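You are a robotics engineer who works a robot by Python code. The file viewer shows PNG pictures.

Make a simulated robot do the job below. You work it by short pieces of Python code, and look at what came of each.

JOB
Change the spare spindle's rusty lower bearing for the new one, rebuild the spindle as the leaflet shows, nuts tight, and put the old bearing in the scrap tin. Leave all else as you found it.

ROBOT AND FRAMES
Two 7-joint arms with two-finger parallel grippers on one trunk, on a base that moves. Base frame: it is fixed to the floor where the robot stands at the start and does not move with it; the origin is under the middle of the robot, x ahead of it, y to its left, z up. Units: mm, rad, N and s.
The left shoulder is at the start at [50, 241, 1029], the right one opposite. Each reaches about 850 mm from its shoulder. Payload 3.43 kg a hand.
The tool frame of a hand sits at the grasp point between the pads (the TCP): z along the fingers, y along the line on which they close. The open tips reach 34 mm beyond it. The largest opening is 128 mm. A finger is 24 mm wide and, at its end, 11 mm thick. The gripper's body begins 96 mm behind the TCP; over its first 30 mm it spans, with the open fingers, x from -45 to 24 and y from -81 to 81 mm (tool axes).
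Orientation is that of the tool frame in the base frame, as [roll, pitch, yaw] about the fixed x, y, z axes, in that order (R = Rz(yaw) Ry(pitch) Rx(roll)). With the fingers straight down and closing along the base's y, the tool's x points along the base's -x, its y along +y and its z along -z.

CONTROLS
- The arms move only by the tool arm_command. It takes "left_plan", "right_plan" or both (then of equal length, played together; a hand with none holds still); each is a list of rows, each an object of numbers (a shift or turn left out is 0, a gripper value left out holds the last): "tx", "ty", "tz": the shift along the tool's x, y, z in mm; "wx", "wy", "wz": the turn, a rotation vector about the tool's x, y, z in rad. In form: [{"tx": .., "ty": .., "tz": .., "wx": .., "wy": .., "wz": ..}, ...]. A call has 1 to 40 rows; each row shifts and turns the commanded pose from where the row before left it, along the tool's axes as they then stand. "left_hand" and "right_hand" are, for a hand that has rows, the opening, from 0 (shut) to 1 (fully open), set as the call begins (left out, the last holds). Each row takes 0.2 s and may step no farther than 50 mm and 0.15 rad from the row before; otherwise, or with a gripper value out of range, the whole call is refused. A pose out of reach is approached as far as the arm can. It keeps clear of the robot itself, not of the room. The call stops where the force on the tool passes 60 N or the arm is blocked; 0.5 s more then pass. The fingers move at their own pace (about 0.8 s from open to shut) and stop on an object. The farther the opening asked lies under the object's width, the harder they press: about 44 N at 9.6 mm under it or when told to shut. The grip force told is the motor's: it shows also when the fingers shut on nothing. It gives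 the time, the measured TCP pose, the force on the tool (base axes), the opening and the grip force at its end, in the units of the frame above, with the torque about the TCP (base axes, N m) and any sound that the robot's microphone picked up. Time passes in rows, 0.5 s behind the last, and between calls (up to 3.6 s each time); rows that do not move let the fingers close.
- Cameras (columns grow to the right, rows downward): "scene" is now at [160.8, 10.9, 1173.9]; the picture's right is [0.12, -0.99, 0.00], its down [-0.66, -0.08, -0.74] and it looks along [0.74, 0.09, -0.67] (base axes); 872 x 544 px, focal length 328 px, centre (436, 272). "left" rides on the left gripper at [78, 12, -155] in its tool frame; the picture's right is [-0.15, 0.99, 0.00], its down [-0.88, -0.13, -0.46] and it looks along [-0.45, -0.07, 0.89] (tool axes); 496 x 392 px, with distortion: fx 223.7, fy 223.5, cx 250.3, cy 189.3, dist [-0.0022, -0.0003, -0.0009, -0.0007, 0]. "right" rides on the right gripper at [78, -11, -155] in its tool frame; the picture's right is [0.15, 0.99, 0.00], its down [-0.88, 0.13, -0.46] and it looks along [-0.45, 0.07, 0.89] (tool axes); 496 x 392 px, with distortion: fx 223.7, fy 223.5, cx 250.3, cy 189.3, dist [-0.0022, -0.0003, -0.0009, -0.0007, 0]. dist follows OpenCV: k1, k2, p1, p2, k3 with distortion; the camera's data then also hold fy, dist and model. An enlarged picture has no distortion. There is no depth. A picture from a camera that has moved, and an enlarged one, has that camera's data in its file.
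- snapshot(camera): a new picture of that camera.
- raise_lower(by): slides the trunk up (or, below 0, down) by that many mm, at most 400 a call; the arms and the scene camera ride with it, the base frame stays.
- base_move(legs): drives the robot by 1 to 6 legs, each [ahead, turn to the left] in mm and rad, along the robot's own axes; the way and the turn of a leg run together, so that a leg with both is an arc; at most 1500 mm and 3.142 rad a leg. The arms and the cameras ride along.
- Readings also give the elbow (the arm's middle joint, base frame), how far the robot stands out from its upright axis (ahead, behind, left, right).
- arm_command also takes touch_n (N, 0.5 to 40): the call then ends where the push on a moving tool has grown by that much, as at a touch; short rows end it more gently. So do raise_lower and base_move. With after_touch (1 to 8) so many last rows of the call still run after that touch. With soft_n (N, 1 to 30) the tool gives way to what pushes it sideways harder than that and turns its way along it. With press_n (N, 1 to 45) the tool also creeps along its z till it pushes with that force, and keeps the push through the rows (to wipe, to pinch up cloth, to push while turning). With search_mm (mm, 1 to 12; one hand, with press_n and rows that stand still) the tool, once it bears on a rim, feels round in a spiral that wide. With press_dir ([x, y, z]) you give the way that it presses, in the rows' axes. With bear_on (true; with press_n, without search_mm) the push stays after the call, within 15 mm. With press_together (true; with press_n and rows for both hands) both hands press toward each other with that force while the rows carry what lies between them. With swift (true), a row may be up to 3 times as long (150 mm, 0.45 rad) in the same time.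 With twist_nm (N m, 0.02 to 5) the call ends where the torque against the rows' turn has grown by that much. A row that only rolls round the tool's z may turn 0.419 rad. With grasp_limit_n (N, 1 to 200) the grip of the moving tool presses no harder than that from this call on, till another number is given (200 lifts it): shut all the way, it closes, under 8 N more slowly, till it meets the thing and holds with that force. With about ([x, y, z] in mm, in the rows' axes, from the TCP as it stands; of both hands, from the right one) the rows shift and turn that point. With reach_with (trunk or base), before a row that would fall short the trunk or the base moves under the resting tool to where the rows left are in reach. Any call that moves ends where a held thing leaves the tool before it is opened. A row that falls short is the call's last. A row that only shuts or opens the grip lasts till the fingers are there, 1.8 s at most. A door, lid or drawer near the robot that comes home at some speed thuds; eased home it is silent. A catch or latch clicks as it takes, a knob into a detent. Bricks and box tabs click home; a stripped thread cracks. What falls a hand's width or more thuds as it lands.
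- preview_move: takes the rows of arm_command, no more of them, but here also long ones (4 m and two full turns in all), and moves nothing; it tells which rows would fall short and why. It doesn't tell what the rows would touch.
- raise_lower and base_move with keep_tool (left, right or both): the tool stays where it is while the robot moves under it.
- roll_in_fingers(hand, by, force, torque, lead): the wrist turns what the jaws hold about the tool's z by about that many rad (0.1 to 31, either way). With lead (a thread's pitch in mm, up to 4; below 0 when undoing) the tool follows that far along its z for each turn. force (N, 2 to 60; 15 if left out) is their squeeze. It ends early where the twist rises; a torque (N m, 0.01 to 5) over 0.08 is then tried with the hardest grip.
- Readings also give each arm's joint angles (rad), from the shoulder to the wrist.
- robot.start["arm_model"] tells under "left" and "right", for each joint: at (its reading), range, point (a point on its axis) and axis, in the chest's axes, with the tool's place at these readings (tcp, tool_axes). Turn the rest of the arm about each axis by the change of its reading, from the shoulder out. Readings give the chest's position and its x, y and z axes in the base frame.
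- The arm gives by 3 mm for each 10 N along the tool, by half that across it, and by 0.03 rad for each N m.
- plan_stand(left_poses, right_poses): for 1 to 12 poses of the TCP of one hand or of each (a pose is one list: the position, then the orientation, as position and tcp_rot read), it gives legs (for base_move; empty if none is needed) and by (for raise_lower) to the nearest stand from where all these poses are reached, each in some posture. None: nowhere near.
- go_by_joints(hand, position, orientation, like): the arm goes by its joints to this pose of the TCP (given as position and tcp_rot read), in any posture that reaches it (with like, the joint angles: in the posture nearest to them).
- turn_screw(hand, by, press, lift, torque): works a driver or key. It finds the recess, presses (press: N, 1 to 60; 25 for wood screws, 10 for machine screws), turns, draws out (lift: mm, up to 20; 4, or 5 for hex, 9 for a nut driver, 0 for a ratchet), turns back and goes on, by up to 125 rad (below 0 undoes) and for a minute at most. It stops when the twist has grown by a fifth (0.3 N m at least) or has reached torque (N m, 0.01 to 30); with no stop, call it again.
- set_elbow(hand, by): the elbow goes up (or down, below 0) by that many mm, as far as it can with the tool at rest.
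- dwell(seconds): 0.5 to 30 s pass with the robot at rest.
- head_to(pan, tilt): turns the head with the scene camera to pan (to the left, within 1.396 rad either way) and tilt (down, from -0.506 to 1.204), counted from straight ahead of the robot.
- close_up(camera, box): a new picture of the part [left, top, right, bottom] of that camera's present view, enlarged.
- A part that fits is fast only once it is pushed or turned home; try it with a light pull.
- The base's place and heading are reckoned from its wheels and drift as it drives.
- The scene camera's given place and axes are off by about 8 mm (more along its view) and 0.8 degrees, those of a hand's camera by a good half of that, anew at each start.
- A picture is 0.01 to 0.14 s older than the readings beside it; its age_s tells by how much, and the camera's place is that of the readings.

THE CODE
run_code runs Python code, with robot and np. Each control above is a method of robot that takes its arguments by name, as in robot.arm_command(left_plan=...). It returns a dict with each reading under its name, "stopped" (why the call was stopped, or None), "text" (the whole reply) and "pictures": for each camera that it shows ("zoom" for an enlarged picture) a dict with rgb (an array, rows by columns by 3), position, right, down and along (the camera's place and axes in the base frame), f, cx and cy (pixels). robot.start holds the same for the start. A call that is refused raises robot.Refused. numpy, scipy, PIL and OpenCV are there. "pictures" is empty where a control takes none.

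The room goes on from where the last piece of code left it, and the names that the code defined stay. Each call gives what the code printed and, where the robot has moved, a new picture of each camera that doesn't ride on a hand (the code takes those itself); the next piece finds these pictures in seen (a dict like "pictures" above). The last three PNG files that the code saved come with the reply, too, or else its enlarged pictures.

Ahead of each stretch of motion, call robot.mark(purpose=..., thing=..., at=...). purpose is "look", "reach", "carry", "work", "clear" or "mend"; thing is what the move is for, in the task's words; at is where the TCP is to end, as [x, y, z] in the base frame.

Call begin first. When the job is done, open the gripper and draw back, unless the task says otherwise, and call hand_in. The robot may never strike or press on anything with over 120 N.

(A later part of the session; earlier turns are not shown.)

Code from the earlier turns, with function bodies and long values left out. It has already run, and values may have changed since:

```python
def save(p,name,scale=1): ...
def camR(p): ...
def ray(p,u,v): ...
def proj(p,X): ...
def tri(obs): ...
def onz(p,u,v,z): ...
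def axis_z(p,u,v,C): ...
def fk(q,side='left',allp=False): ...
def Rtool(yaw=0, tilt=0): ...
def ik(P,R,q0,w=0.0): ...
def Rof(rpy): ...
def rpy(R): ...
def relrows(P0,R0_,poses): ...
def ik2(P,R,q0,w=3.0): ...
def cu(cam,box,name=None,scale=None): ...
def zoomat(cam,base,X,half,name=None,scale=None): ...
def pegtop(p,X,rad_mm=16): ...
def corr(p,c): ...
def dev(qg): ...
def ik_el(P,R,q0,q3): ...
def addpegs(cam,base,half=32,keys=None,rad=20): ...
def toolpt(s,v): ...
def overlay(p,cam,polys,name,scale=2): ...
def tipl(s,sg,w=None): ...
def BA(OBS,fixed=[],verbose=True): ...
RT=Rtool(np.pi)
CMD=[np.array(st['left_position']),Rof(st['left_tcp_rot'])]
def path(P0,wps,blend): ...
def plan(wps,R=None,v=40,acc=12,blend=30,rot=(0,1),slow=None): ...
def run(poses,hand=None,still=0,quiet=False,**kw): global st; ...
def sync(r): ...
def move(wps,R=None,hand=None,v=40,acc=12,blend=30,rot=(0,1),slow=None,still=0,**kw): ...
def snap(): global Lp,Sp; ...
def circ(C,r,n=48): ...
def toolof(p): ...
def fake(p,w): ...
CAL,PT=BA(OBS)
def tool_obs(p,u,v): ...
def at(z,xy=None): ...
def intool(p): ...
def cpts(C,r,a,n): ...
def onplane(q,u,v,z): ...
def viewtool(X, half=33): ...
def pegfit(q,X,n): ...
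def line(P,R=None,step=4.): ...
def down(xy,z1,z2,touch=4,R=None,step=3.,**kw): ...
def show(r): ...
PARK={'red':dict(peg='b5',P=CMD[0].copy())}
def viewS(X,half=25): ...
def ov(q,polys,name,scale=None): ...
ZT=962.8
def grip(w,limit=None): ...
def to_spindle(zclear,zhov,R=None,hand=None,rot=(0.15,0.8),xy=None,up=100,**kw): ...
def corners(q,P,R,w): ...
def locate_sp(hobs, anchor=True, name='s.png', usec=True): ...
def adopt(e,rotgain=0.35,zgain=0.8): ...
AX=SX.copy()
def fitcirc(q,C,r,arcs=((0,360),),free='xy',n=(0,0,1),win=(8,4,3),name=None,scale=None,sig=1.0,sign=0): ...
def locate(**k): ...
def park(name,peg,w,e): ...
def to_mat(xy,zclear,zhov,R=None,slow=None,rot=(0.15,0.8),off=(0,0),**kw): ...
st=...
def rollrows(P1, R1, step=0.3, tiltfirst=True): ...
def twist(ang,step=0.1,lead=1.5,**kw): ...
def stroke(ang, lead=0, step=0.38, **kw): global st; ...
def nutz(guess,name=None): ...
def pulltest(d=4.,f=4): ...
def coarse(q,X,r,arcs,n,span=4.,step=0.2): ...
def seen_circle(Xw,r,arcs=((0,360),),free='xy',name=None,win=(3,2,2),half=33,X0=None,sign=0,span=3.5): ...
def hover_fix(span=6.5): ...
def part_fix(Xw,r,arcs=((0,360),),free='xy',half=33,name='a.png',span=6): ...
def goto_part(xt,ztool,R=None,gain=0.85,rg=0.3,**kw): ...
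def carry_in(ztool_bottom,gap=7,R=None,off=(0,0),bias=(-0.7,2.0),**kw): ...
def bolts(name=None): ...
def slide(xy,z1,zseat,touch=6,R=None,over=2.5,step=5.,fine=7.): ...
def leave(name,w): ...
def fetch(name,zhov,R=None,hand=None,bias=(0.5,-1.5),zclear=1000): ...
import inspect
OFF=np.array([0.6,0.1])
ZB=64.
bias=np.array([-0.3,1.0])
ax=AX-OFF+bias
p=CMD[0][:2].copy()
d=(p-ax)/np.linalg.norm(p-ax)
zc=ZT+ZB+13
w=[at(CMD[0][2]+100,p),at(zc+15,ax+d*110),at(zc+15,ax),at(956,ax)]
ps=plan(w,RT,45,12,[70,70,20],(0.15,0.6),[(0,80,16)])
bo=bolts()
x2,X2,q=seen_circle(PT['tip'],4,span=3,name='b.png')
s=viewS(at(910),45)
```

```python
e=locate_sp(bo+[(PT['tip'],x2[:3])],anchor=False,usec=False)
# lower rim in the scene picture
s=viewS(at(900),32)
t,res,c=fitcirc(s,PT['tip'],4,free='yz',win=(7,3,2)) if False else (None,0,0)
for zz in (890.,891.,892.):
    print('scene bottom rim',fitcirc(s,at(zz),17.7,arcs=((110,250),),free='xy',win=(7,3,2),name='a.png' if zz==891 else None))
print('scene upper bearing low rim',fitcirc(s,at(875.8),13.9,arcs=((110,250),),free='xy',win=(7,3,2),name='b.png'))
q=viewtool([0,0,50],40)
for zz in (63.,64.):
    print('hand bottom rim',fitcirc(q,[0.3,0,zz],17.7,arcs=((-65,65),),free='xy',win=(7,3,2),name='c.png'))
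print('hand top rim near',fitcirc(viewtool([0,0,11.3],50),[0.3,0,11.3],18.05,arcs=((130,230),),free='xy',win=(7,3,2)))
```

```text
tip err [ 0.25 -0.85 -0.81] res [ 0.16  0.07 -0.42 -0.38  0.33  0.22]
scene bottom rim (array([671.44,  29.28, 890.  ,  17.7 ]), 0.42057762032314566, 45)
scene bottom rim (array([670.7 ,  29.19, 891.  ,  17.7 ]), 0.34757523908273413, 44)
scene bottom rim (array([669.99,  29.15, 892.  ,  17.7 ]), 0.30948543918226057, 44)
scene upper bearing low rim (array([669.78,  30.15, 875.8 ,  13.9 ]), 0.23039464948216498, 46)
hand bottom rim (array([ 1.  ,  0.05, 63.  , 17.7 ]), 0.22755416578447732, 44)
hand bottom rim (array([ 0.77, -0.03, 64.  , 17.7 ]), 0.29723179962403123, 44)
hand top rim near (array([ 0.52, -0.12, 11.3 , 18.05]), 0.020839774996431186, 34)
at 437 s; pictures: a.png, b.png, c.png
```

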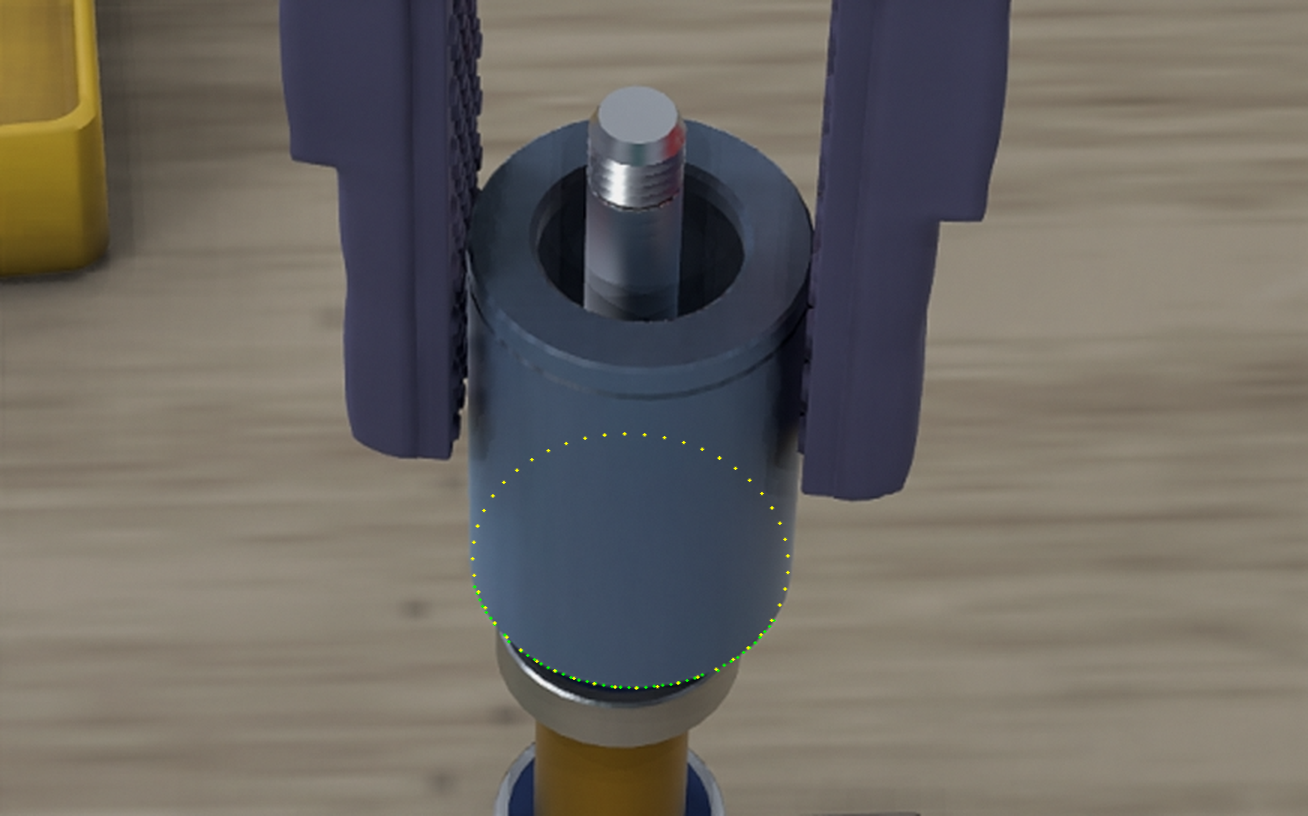

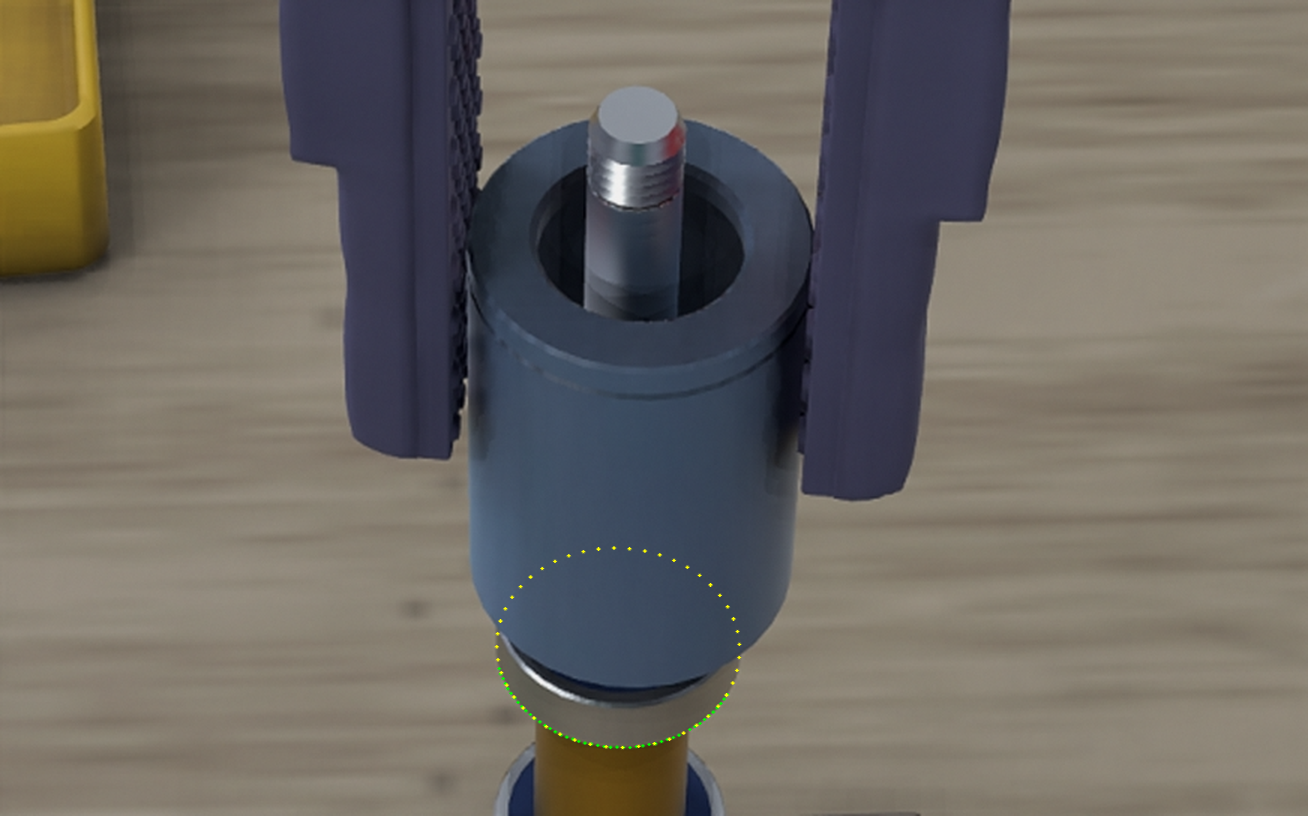

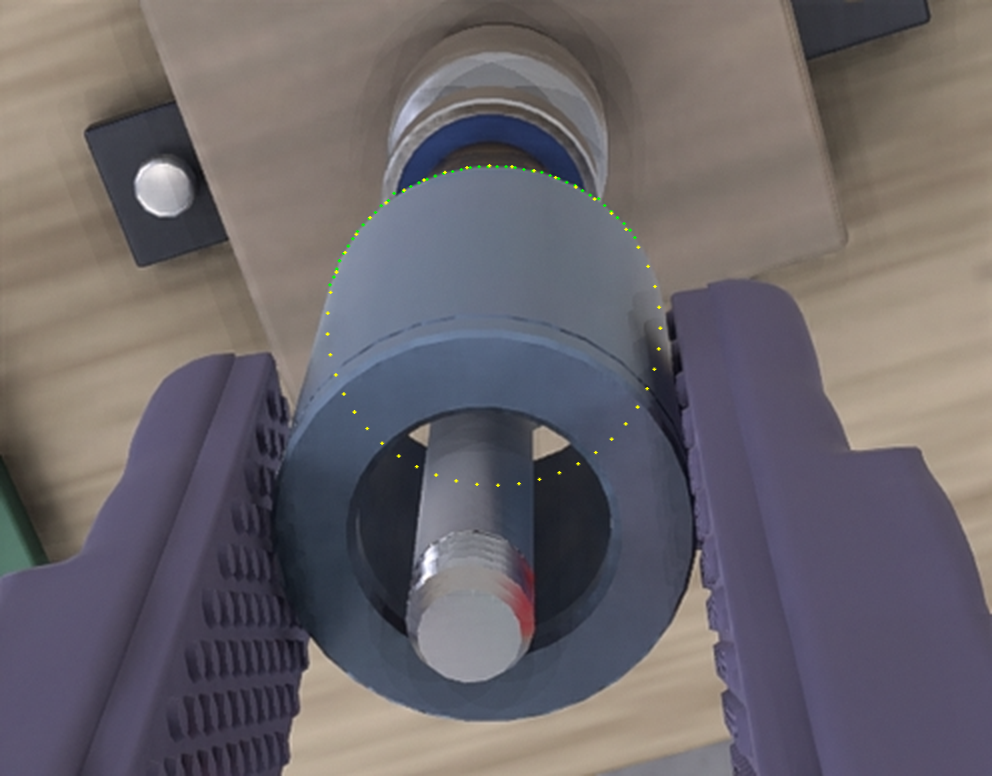

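```python
adopt(e*0.95,0.3,0.9)
robot.mark(purpose='carry',thing='blue housing',at=at(898.3).tolist())
slide([669.65,30.0],952.5,898.3,touch=8)
snap()
x2,X2,q=seen_circle(PT['tip'],4,span=3,name='b.png') if st['left_position'][2]>920 else (None,None,None)
s=viewS(at(880),45); ov(s,[circ(at(886.5),18.05),circ(at(833.9),17.8)],'c.png')
save(Lp,'a.png',2)
```

```text
t 440.7 pos [669.4  29.7 899.2] cmd [669.65  30.   895.8 ] rot [-0.59  1.    1.  ] F [0.8, 0.3, 2.8]  T [-0.04, 0.03, -0.03] w 35.4 ff 22.6
at 441 s; pictures: scene, c.png, a.png
```

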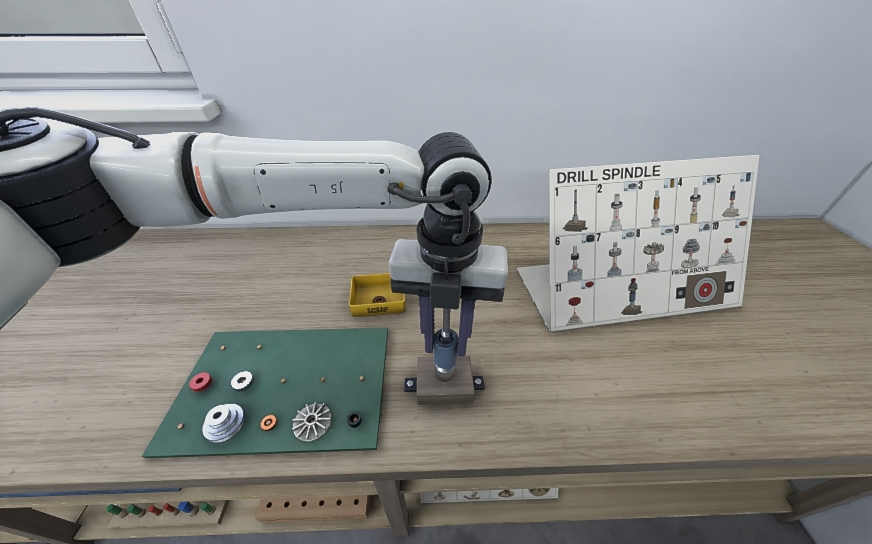

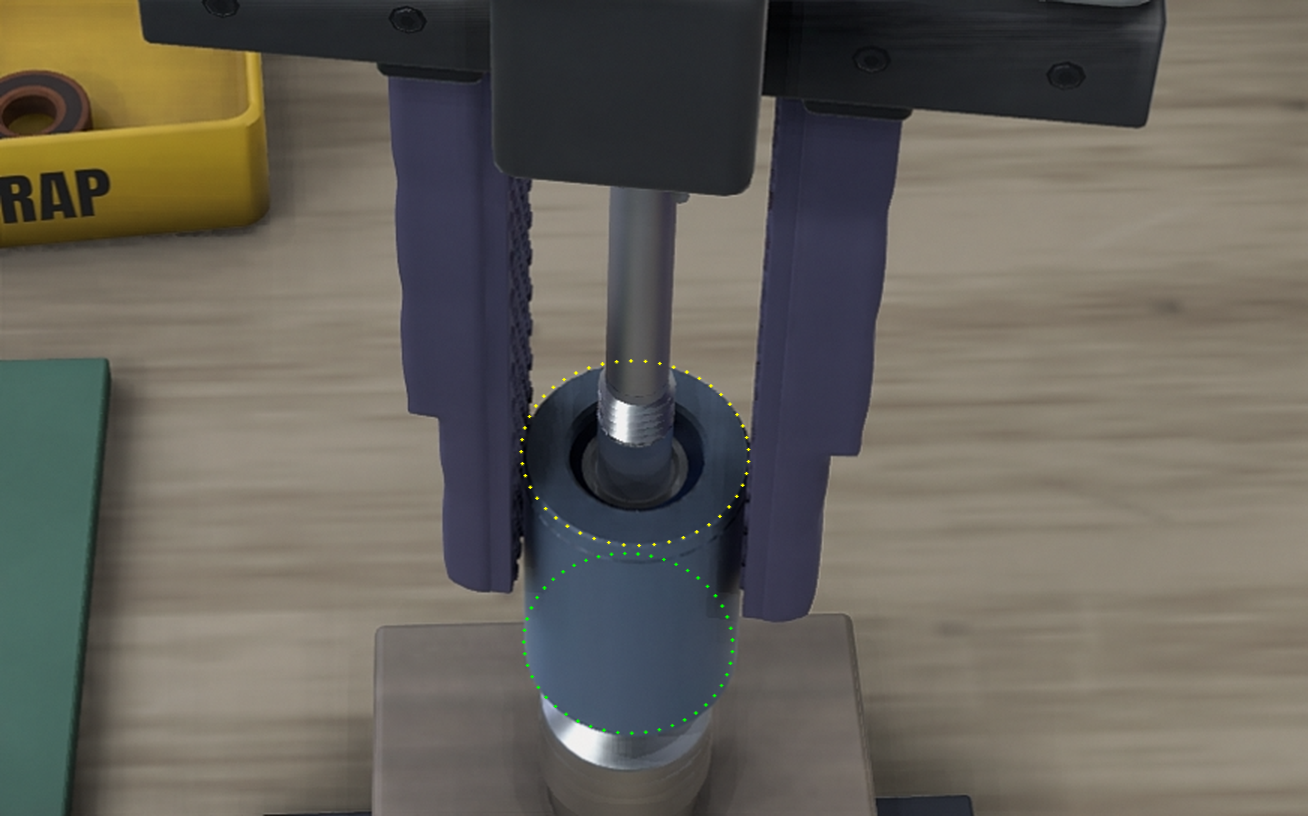

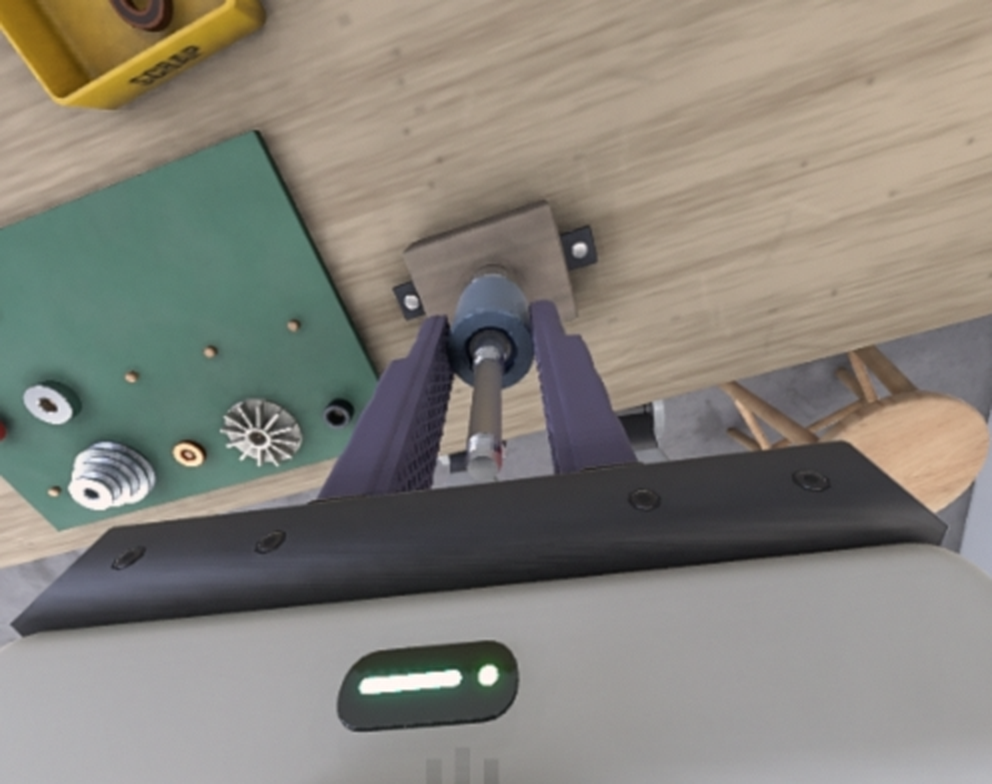

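```python
leave('blue housing',44)
fetch('black spacer',823)
x,X,xz,q=part_fix(at(778.7,PARK['black spacer']['P'][:2]),10,half=36)
s=viewS(at(880),45); ov(s,[circ(at(886.5),18.05),circ(at(833.9),17.8)],'c.png')
```

```text
t 441.7 pos [668.8  29.9 897. ] cmd [669.65  30.   895.8 ] rot [-0.59  1.    1.  ] F [-0.4, -0.3, 0.7] [0.01, 0.02, 1.63] T [-0.02, 0.02, 0.02] w 44.5 ff 0.1
t 445.0 pos [586.7 158.2 825. ] cmd [588.78 158.7  823.  ] rot [-0.59  1.    1.  ] F [0.3, -0.2, -0.1]  T [-0.02, 0.02, 0.0] w 44.5 ff 0.1
circle tool [ 2.87  0.45 44.3  10.  ] pred [ 0.   0.  44.3] res 0.26 114
  with z free [ 2.49  0.36 45.39 10.  ] reading dz 2.0
at 445 s; pictures: scene, a.png, c.png
```

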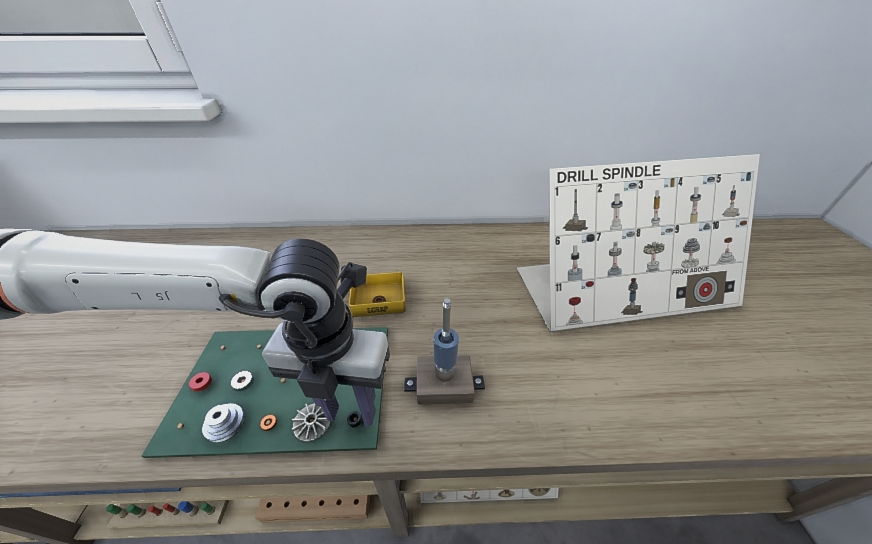

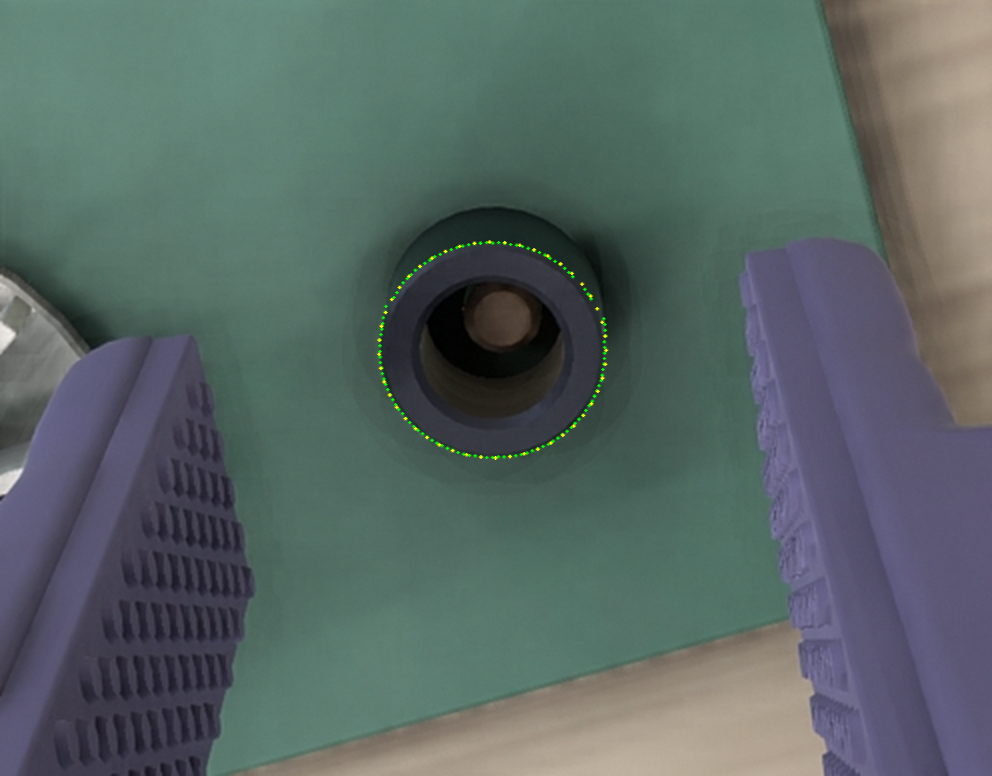

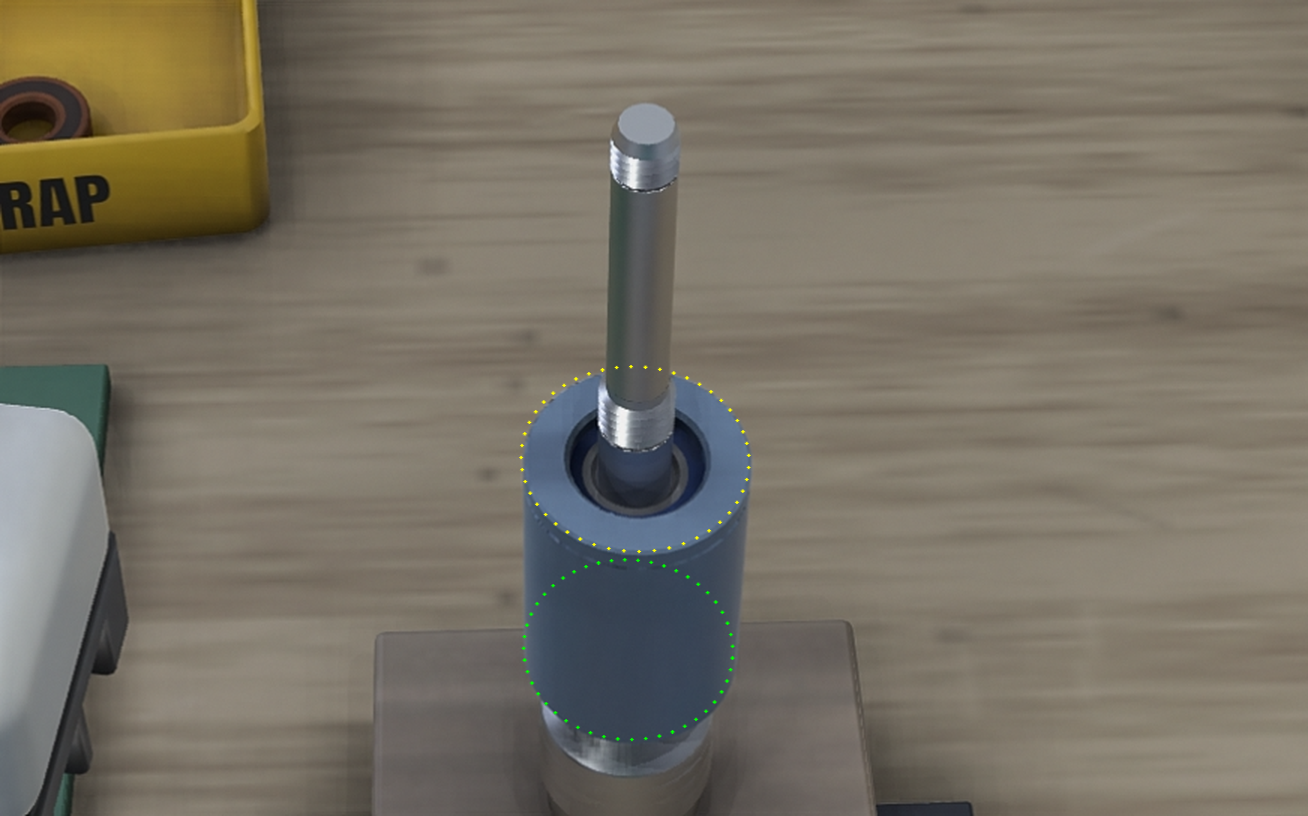

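```python
goto_part([2.55,0.38,45.2],27.4,hand=32)
grip(0,22)
x,X,xz,q=part_fix(CMD[0]+CMD[1]@[0,0,27.4],10,arcs=((-55,55),(125,235)),span=3)
```

```text
t 446.1 pos [588.1 158.6 807.8] cmd [590.44 159.88 805.2 ] rot [-0.59  3.    1.  ] F [0.1, -0.4, -0.3]  T [-0.02, 0.0, 0.0] w 34.3 ff 0.1
t 447.8 pos [589.1 159.5 807. ] cmd [590.44 159.88 805.2 ] rot [-0.59  3.   -1.  ] F [-0.6, 0.6, 0.7] [-0.02, -0.01, 0.04] T [0.01, 0.04, -0.01] w 18.9 ff 19.5
circle tool [ 0.2  -0.01 27.4  10.  ] pred [ 0.   0.  27.4] res 0.20 67
  with z free [ 0.27  0.   27.22 10.  ] reading dz 1.800591972028883
at 448 s; pictures: scene, a.png
```

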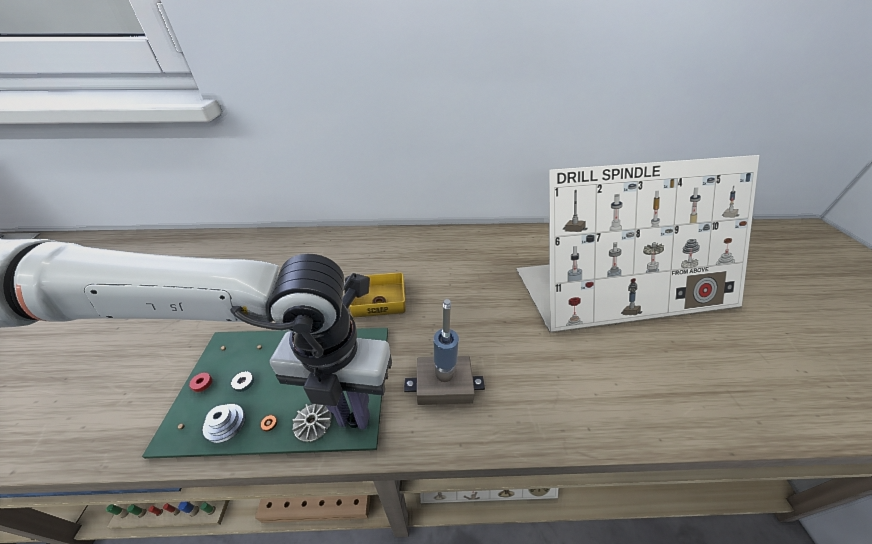

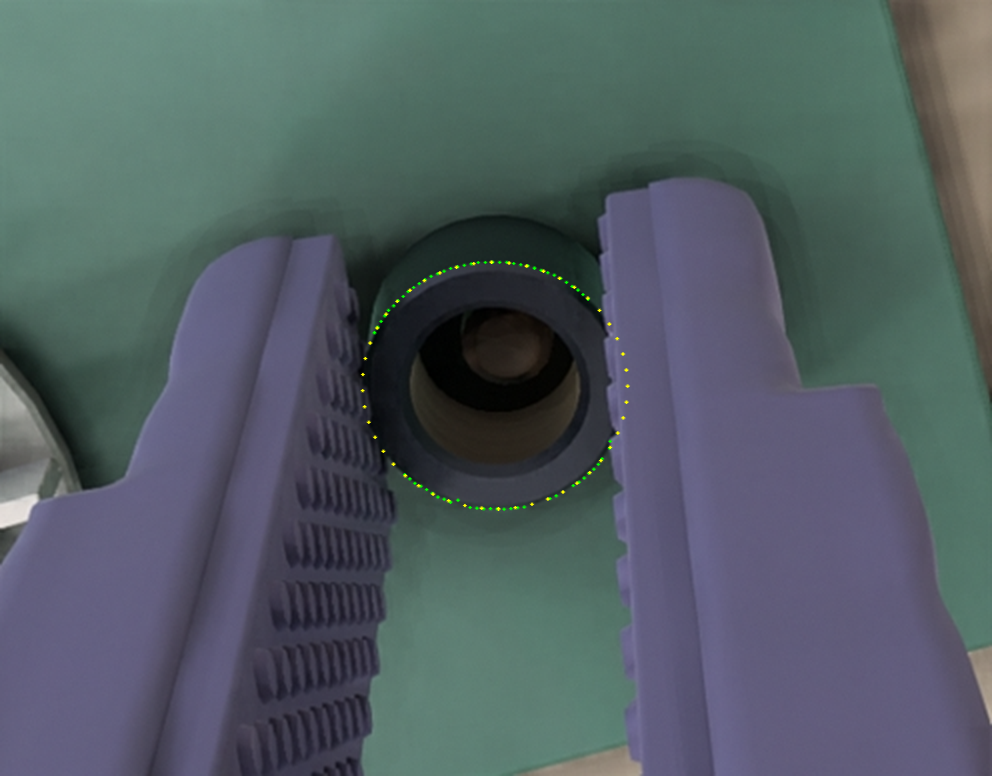

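```python
OFF=np.array([0.25,0.05]); ZB=38.7
robot.mark(purpose='carry',thing='black spacer',at=at(922).tolist())
carry_in(ZB,gap=7,off=OFF,bias=(-0.3,1.0))
snap(); bo=bolts(); e=locate_sp(bo,anchor=False)
xt,Xt,q=seen_circle(PT['tip'],4,arcs=((125,235),),span=2.5,name='a.png')
s=viewS(at(966),24); save(s,'c.png',1.3)
```

```text
t 451.0 pos [ 669.6   29.1 1010.6] cmd [ 669.9    31.05 1008.5 ] rot [ 1.59  3.   -1.  ] F [-0.1, -0.7, -0.5]  T [0.0, 0.03, 0.04] w 18.9 ff 19.4
boltL [ -8.59 -55.69 242.39   4.48] pred [ -8.84 -56.63 242.39] 0.3 120
boltR [  8.58  57.13 242.39   4.33] pred [  8.45  56.71 242.39] 0.25 118
tip err [0.19 0.18 1.21] res [-0.61  0.23  0.42 -0.3  -0.25 -0.13  0.09 -0.29]
circle tool [ 0.8   0.15 45.7   4.  ] pred [ 0.25 -0.05 45.7 ] res 0.24 37
at 451 s; pictures: scene, s.png, a.png, c.png
```

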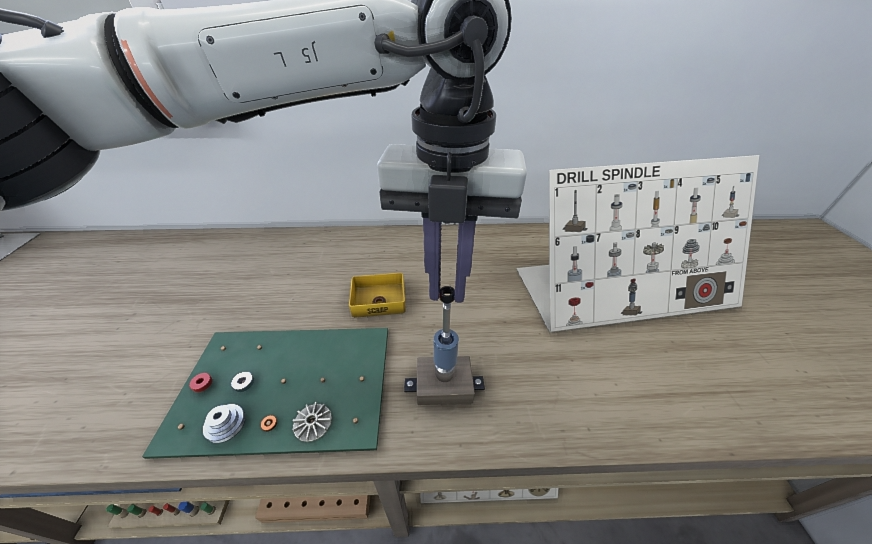

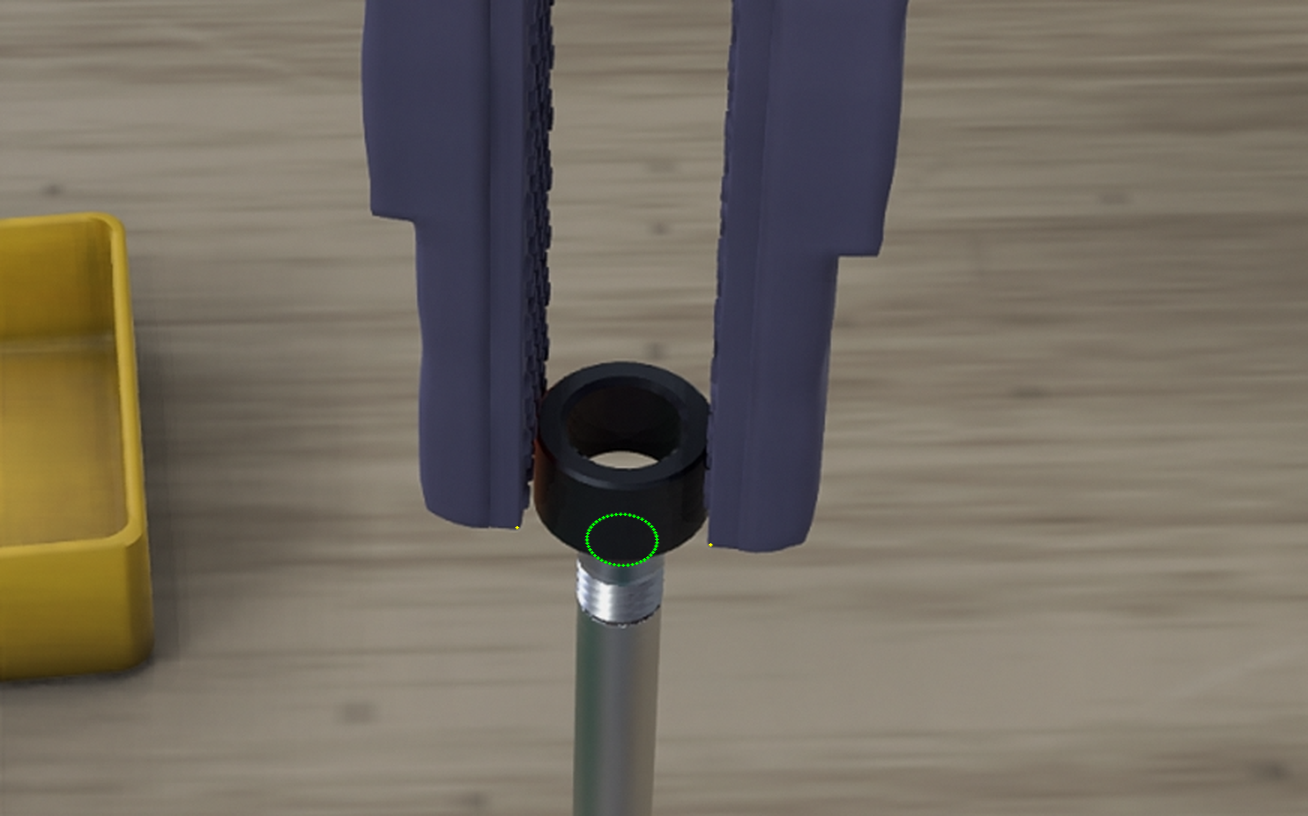

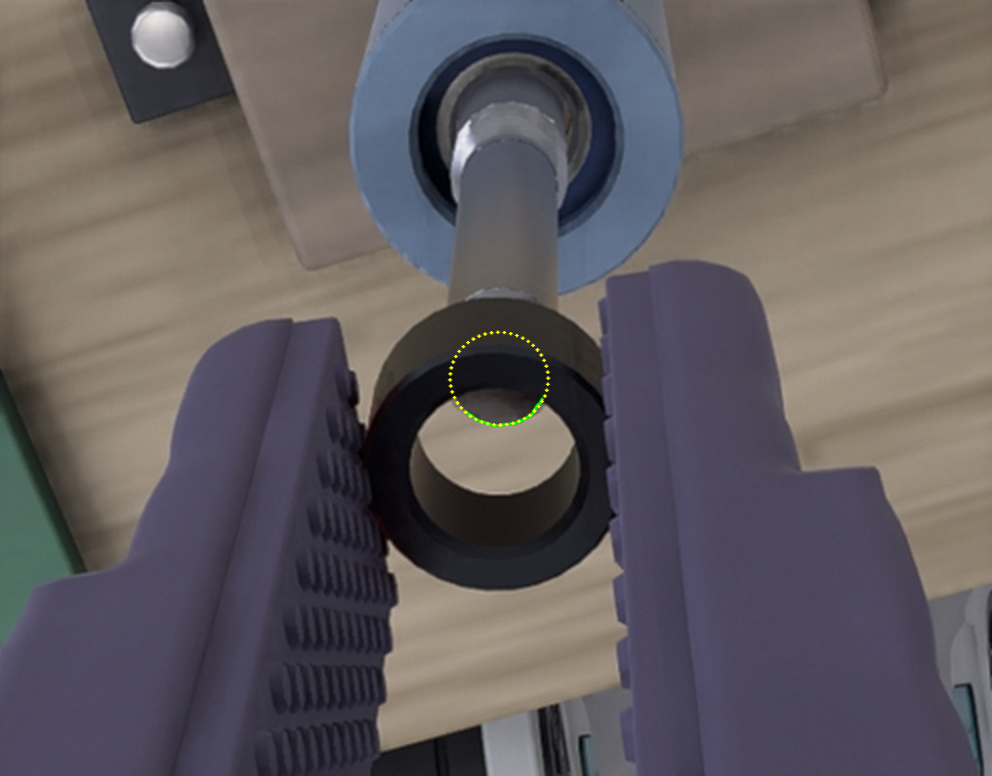

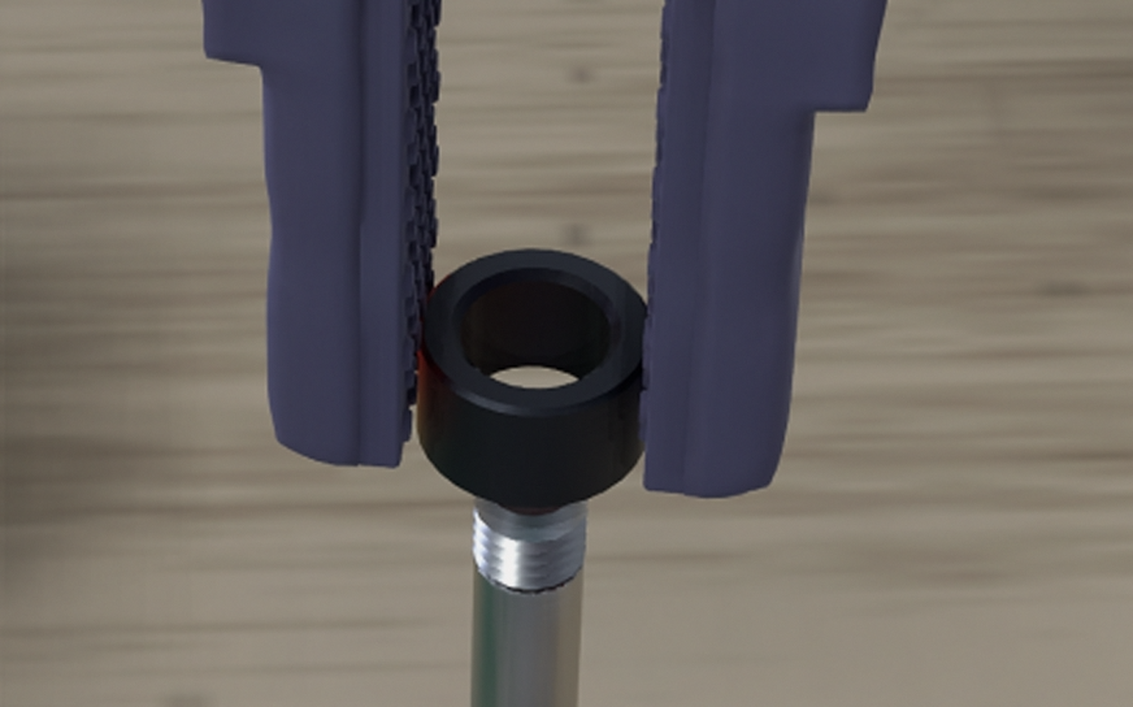

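```python
e=locate_sp(bo+[(PT['tip'],xt[:3])],anchor=False)
adopt(e*0.9,0.3,0.9)
slide(AX-OFF+[0,-0.2],1005,922.0,touch=7)
snap()
s=viewS(at(895),30); ov(s,[circ(at(894.6),10),circ(at(886.5),18.05)],'c.png')
print(fitcirc(s,at(894.6),10,arcs=((120,240),),free='yz',win=(7,3,2)))
```

```text
tip err [-0.01  0.1   1.4 ] res [-0.46  0.09  0.2  -0.33  0.27  0.19 -0.09 -0.06  0.3  -0.2 ]
t 456.4 pos [670.3  30.6 923.9] cmd [670.2   29.85 923.9 ] rot [-0.59 -2.   -0.  ] F [-0.5, 0.7, 0.7]  T [-0.02, -0.01, 0.03] w 18.9 ff 20.5
    ["stopped in row 24 (left hand): the force on the tool changed by as much as was asked; the commanded pose now lies on the row's line, as far along as the tool got"]
(array([670.45,  29.7 , 893.94,  10.  ]), 0.1571183164226771, 38)
at 456 s; pictures: scene, s.png, c.png
```

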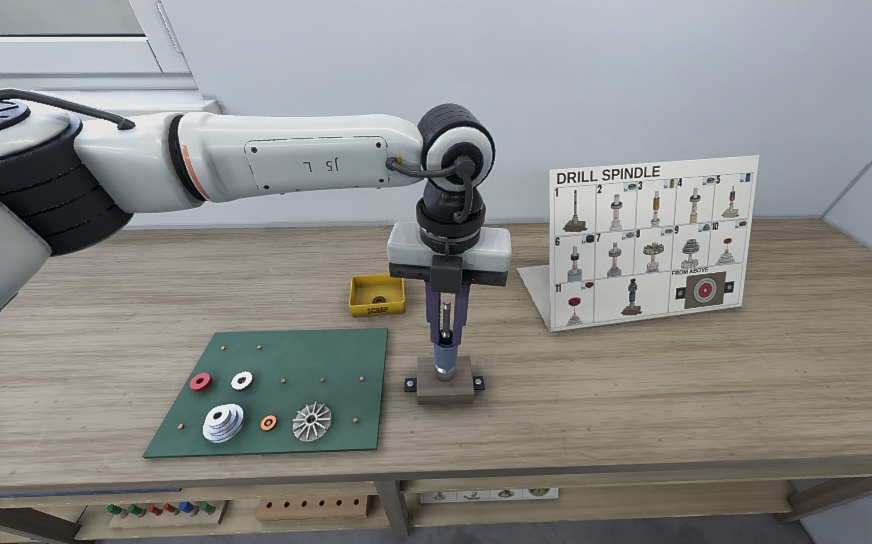

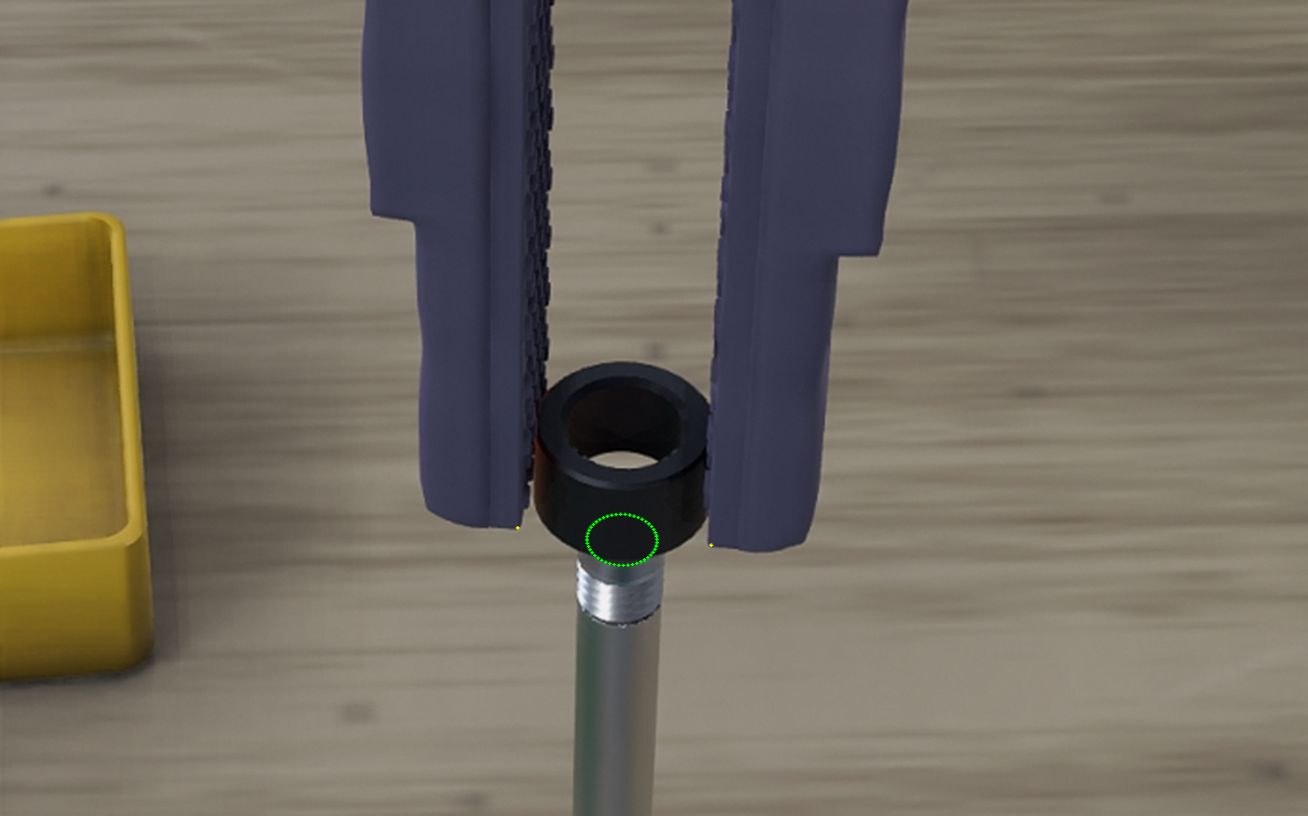

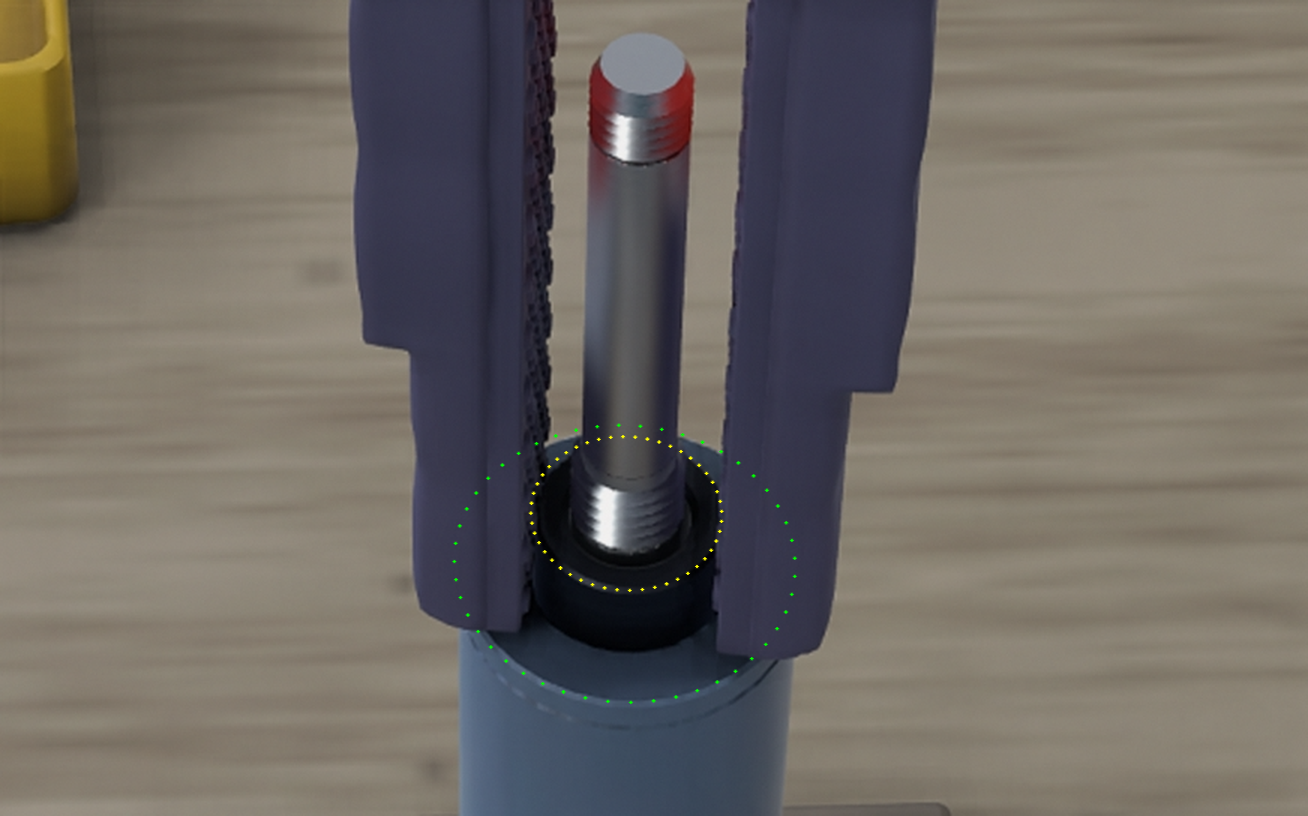

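```python
leave('black spacer',42)
fetch('knurled steel nut',819)
x,X,xz,q=part_fix(at(777.2,PARK['knurled steel nut']['P'][:2]),15.6,half=42)
s=viewS(at(895),30); ov(s,[circ(at(894.6),10),circ(at(886.5),18.05)],'c.png')
print(fitcirc(s,at(894.6),10,arcs=((60,300),),free='yz',win=(7,3,2)))
```

```text
t 457.2 pos [670.3  30.6 923.9] cmd [670.2   29.85 923.9 ] rot [-0.59 -2.   -0.  ] F [-0.2, -0.1, -0.6] [-0.1, -0.12, 0.05] T [-0.01, 0.02, -0.03] w 41.9 ff 0.0
t 460.9 pos [626.9 363.8 817.6] cmd [627.88 362.64 819.  ] rot [-0.59 -2.   -0.  ] F [-0.6, -0.4, 0.5]  T [0.0, 0.0, 0.01] w 41.9 ff 0.0
circle tool [ 1.32  0.9  41.8  15.6 ] pred [ 0.   0.  41.8] res 0.77 94
  with z free [ 2.24  1.07 39.24 15.6 ] reading dz -1.3999999999999773
(array([670.45,  29.71, 893.92,  10.  ]), 0.21743041276807573, 74)
at 461 s; pictures: scene, a.png, c.png
```

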